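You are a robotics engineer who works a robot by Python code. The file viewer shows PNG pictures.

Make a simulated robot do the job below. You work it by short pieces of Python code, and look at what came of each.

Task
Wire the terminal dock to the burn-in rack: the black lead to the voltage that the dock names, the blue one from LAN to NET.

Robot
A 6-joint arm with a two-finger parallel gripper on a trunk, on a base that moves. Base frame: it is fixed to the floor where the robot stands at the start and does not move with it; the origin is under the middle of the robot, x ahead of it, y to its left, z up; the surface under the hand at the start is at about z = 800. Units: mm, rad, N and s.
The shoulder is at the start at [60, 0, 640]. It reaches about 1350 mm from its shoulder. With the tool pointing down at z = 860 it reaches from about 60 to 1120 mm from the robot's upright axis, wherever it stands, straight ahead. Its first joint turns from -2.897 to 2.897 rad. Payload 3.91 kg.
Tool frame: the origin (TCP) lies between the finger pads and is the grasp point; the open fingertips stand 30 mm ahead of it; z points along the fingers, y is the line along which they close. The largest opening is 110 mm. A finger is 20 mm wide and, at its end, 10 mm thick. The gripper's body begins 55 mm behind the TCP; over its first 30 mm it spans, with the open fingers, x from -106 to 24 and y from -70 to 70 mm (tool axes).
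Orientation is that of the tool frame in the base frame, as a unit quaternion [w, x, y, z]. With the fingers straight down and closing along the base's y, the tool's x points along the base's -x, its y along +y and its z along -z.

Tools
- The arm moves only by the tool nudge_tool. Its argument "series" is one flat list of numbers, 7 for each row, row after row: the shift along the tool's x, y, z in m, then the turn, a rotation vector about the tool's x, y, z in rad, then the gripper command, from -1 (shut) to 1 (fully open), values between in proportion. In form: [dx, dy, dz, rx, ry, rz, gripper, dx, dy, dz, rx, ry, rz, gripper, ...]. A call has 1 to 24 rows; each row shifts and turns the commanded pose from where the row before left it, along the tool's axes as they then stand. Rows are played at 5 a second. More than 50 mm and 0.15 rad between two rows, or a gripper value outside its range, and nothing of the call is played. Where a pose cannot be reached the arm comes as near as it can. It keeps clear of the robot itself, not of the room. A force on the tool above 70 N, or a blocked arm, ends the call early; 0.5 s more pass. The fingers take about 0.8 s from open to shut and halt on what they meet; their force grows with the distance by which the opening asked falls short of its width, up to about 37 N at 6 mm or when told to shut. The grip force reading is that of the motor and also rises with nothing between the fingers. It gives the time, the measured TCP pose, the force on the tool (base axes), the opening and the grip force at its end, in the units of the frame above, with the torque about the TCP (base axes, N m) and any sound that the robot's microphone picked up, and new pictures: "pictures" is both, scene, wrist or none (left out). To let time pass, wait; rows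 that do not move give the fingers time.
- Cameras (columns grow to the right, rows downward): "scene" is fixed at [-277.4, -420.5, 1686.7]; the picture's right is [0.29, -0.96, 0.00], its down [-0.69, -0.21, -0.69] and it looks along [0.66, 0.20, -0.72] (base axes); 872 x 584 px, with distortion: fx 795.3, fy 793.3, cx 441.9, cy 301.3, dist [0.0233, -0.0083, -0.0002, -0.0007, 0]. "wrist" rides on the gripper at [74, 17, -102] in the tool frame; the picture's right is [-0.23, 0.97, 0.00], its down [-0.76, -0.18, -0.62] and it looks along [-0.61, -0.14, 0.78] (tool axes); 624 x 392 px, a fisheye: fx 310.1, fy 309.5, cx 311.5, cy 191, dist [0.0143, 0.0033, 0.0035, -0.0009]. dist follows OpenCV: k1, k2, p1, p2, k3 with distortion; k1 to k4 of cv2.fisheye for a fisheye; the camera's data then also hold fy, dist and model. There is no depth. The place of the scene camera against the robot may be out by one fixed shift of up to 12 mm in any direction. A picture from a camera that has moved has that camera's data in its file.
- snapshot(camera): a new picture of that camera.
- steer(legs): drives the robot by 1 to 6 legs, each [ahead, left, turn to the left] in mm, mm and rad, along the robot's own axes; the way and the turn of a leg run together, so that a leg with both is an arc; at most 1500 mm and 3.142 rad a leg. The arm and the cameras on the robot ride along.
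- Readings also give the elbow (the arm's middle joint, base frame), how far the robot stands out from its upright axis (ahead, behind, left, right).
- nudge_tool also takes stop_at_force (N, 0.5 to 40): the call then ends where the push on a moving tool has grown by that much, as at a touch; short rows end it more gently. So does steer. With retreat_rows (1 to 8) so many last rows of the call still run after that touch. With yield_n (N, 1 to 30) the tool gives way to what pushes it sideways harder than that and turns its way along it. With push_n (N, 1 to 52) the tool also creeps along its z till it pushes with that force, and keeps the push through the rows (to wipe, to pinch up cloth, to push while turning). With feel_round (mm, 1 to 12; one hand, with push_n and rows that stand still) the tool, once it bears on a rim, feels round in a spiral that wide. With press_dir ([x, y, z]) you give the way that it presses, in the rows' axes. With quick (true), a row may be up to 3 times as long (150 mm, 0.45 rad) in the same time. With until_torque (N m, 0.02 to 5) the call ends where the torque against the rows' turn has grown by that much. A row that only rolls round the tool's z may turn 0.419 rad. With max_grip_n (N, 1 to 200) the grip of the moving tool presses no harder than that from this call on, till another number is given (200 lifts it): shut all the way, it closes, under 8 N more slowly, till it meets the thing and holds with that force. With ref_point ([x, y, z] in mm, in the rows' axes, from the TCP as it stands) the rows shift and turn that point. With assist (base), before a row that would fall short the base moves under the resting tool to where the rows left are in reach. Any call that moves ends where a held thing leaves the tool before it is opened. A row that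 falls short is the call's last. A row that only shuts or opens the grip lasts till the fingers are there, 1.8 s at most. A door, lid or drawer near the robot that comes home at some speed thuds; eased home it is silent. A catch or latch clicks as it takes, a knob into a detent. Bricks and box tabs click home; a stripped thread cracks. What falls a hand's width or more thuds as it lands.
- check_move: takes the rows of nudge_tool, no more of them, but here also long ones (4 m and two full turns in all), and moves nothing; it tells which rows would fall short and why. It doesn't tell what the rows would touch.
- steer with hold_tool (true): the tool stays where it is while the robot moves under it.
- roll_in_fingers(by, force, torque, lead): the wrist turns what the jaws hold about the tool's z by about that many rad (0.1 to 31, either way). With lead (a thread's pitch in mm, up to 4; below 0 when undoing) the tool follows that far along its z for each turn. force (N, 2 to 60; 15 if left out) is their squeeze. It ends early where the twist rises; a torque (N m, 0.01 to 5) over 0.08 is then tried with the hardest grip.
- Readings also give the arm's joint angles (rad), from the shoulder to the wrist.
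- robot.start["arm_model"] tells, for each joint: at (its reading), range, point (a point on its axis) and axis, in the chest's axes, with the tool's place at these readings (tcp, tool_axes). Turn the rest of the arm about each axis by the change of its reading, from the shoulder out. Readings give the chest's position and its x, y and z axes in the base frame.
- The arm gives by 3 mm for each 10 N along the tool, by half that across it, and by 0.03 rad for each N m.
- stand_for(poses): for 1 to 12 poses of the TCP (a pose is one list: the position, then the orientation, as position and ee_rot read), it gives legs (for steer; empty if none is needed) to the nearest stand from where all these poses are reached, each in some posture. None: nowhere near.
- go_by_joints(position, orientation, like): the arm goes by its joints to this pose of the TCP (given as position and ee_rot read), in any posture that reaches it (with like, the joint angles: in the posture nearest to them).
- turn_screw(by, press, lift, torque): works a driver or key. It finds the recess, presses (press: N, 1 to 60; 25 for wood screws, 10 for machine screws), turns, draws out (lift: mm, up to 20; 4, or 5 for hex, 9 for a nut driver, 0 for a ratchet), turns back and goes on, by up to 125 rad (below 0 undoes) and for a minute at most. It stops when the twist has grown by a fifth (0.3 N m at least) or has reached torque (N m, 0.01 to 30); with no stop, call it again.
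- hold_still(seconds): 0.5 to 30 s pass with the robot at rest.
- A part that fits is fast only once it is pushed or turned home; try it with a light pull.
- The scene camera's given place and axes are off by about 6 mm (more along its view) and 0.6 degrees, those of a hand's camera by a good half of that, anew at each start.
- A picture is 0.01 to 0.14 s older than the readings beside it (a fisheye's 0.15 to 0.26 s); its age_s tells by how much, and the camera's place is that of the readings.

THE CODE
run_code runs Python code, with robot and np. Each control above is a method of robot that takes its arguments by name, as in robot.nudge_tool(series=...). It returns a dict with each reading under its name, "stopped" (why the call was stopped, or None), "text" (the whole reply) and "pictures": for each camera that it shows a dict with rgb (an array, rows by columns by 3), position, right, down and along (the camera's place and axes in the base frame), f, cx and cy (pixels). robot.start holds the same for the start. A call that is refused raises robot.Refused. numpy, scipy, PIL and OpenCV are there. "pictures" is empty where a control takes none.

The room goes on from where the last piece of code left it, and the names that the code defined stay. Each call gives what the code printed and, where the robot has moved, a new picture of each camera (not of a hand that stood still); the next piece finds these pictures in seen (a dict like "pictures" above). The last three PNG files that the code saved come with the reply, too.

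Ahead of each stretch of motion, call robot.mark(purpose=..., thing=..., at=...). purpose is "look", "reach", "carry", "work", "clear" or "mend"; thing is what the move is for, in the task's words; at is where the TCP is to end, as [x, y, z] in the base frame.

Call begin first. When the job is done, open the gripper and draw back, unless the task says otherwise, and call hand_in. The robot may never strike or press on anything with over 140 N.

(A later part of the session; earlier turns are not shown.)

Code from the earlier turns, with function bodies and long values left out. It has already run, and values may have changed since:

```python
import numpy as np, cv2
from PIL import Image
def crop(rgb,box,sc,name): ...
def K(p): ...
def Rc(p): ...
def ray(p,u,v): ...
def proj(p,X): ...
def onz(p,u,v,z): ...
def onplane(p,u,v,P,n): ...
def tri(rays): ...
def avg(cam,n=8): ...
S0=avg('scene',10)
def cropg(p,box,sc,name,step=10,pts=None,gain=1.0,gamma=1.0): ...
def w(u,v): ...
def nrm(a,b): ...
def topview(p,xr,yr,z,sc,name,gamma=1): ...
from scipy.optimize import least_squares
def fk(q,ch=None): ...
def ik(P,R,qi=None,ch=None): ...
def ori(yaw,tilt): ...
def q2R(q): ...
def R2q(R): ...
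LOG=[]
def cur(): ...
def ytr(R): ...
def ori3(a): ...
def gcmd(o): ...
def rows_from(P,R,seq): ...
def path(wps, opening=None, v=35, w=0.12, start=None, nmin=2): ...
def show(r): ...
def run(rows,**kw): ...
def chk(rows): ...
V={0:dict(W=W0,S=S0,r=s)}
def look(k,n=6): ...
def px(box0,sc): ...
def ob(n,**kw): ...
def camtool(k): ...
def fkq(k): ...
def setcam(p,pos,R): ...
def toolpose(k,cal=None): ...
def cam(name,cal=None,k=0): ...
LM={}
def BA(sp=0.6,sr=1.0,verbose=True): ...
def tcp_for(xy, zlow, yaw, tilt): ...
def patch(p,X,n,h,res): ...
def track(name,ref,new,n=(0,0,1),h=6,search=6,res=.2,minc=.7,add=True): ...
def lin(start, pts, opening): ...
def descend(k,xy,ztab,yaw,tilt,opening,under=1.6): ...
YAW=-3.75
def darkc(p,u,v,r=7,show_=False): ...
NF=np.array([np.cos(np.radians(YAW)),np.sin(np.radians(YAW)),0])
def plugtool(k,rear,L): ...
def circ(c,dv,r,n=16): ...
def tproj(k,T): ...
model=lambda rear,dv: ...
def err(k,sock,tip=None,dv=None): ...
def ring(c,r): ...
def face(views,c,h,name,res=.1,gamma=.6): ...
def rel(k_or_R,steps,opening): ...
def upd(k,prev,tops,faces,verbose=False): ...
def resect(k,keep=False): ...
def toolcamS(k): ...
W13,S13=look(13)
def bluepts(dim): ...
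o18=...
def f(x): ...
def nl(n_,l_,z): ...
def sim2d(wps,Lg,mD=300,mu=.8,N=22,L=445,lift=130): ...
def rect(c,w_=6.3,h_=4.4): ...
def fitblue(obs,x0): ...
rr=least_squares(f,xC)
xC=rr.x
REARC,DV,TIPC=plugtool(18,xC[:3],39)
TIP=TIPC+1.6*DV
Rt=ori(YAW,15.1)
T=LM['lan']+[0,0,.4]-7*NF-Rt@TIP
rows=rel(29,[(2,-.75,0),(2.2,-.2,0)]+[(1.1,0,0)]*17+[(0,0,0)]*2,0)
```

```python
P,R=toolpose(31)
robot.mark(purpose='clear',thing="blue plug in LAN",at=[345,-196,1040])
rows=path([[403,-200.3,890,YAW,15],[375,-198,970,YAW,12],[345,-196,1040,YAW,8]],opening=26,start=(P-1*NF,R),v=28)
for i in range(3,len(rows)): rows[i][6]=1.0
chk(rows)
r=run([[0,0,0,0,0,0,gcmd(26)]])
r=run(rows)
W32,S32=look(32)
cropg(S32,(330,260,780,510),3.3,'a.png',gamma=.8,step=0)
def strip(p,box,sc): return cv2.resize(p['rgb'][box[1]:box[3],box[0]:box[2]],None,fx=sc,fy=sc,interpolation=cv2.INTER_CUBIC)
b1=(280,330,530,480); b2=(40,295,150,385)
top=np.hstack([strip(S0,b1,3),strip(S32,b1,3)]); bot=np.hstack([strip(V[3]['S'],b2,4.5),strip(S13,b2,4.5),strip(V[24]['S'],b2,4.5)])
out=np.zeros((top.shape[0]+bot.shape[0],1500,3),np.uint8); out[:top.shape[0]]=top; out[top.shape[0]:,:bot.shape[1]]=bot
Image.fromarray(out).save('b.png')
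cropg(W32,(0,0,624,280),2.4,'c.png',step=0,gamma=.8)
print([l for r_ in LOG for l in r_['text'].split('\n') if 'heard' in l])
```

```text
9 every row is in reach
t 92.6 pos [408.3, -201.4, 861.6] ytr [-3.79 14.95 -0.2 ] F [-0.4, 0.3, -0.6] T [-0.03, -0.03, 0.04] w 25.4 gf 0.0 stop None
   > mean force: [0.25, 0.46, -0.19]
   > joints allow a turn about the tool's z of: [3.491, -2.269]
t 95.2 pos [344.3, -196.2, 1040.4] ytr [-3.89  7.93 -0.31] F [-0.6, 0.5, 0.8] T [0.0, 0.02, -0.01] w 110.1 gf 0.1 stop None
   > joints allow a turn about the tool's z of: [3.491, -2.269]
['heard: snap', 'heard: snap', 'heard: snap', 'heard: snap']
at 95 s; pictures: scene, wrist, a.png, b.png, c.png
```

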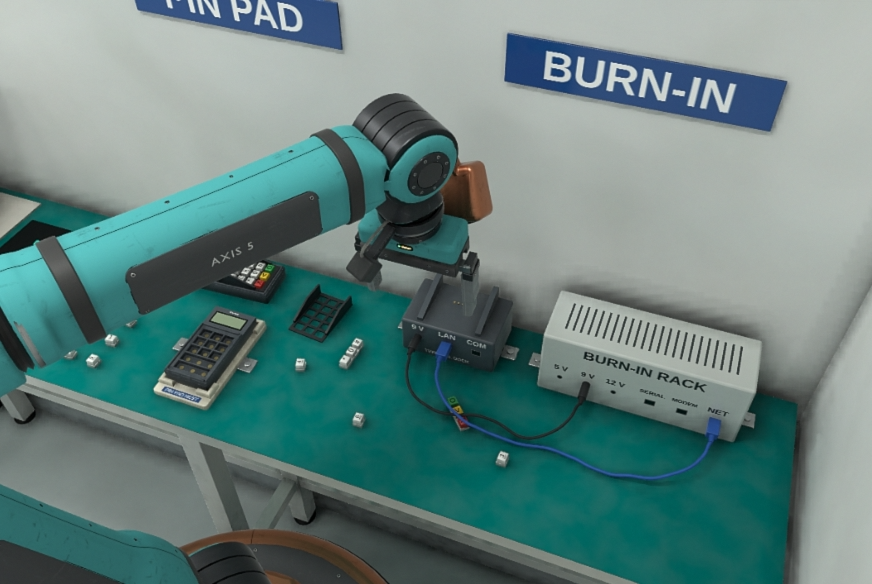

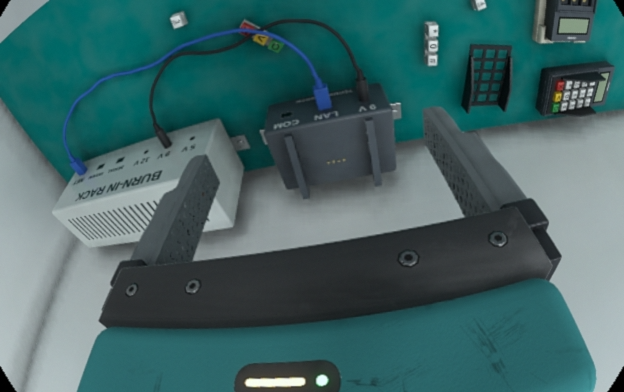

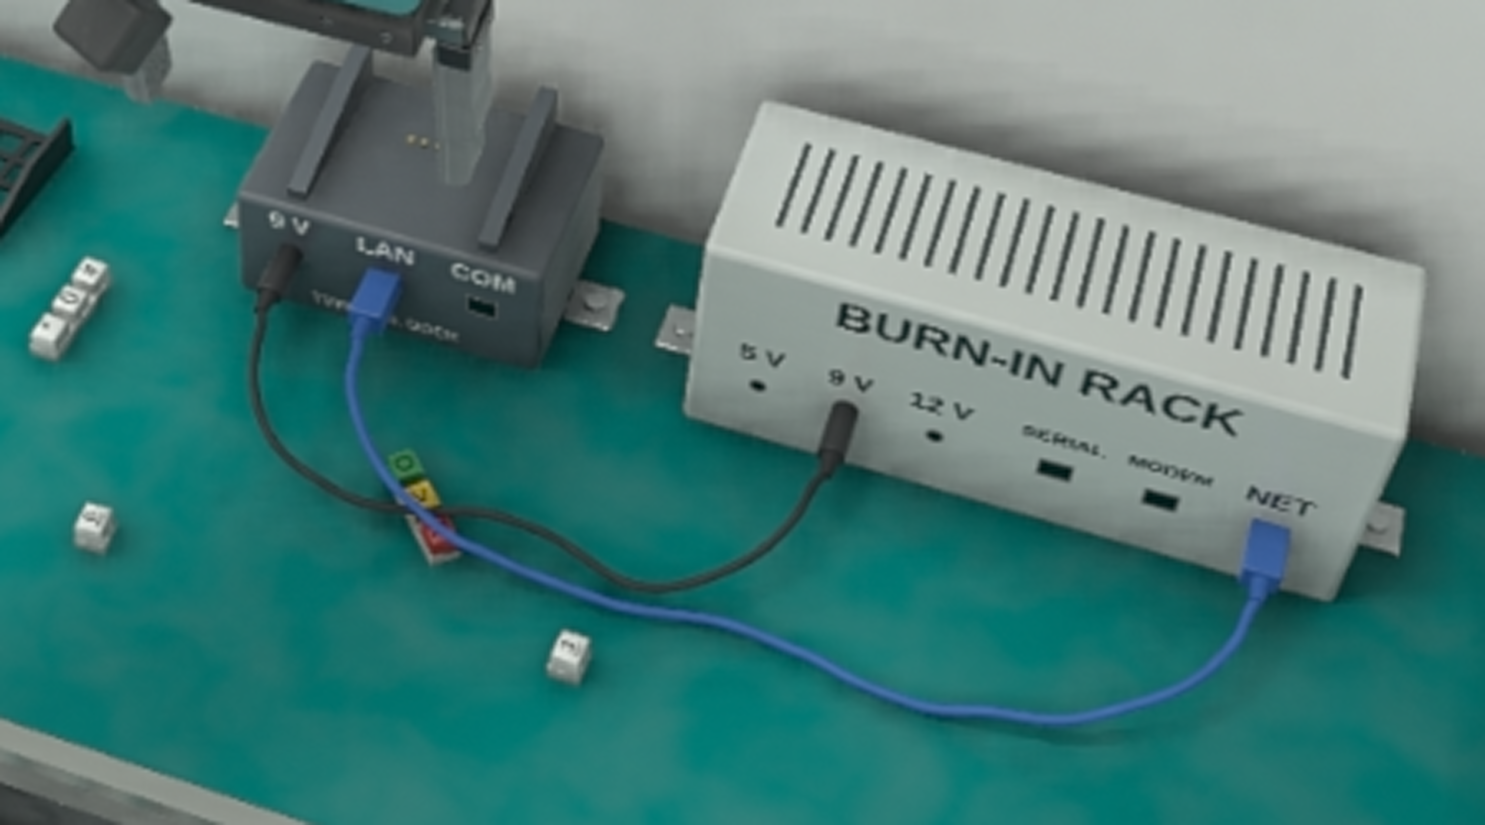

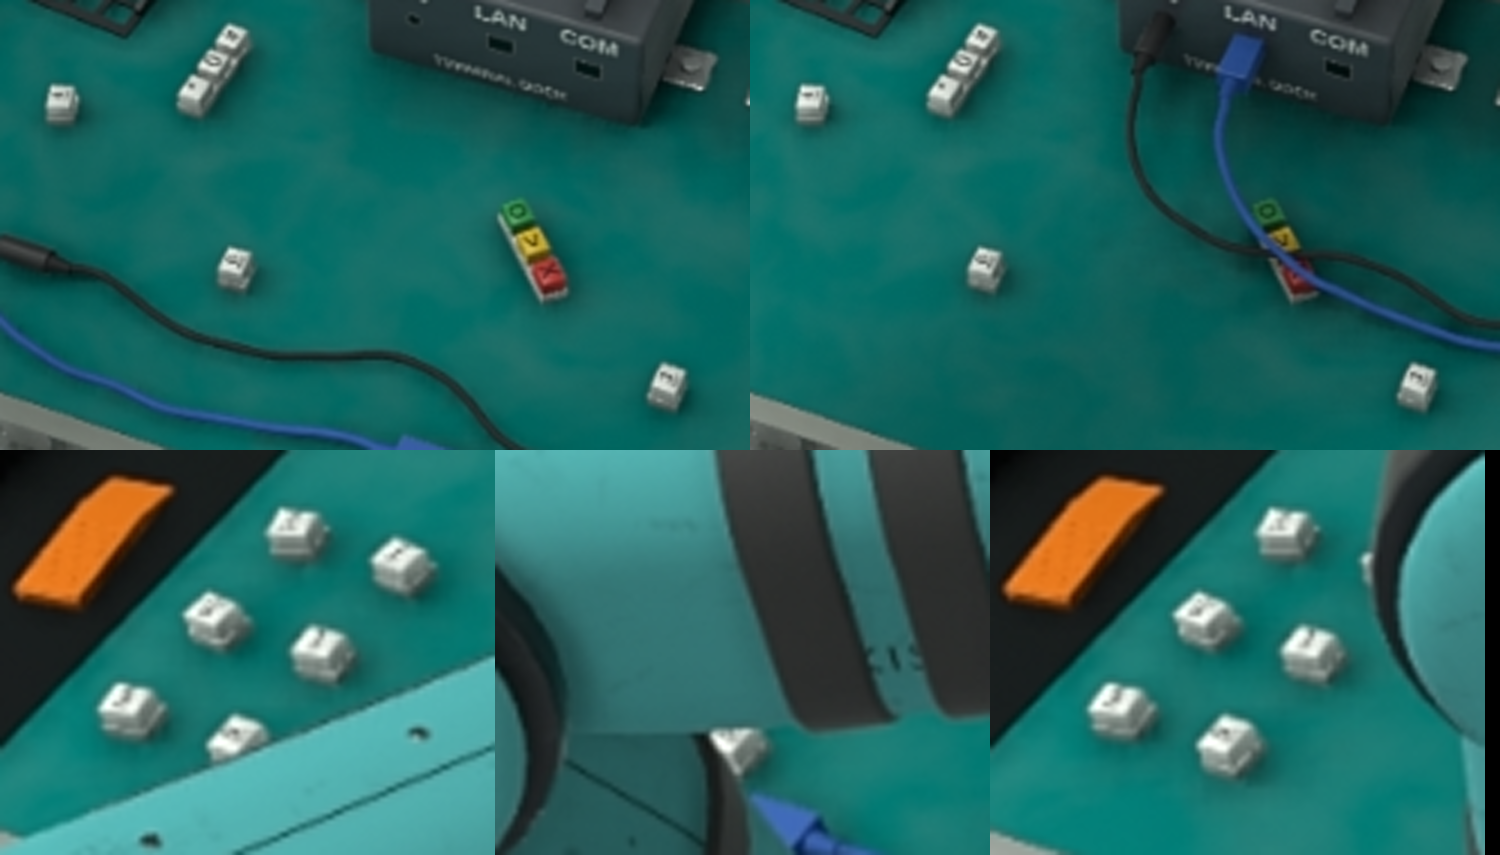

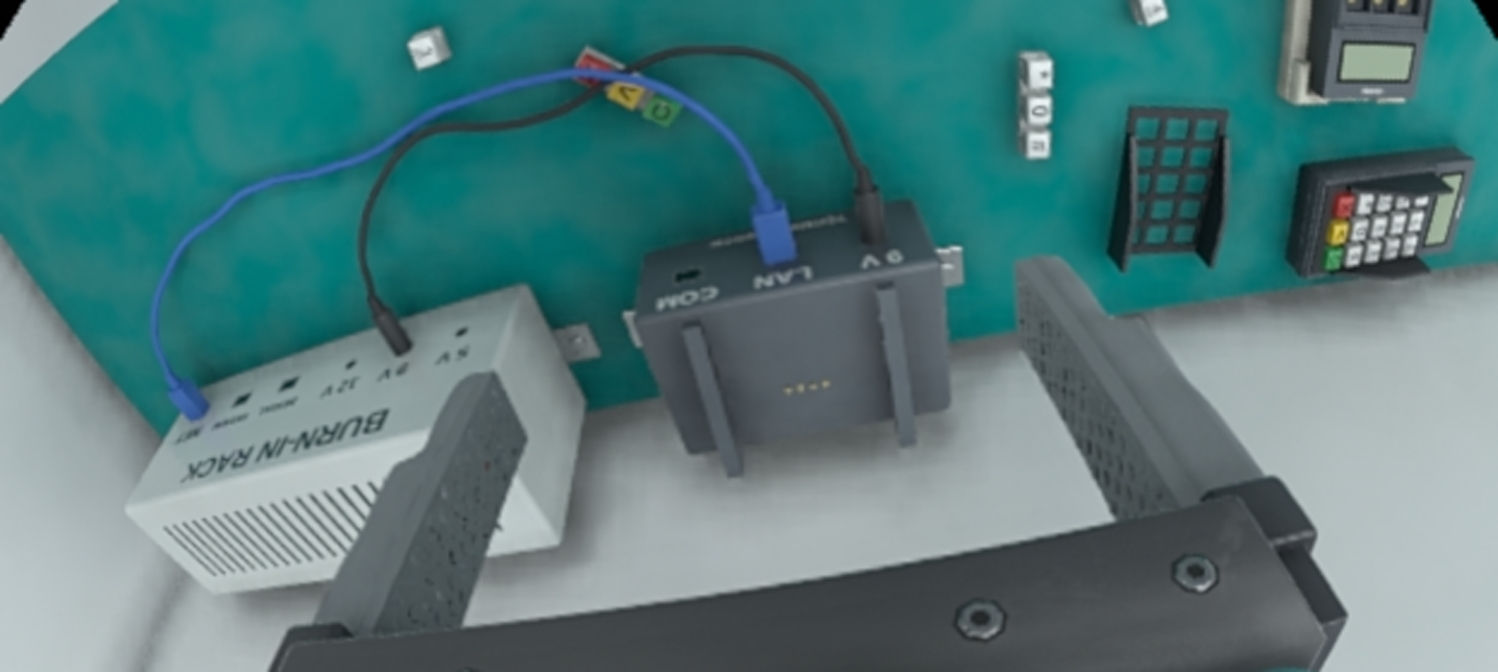

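Request:
hand_in()

```text
Handed in.
```

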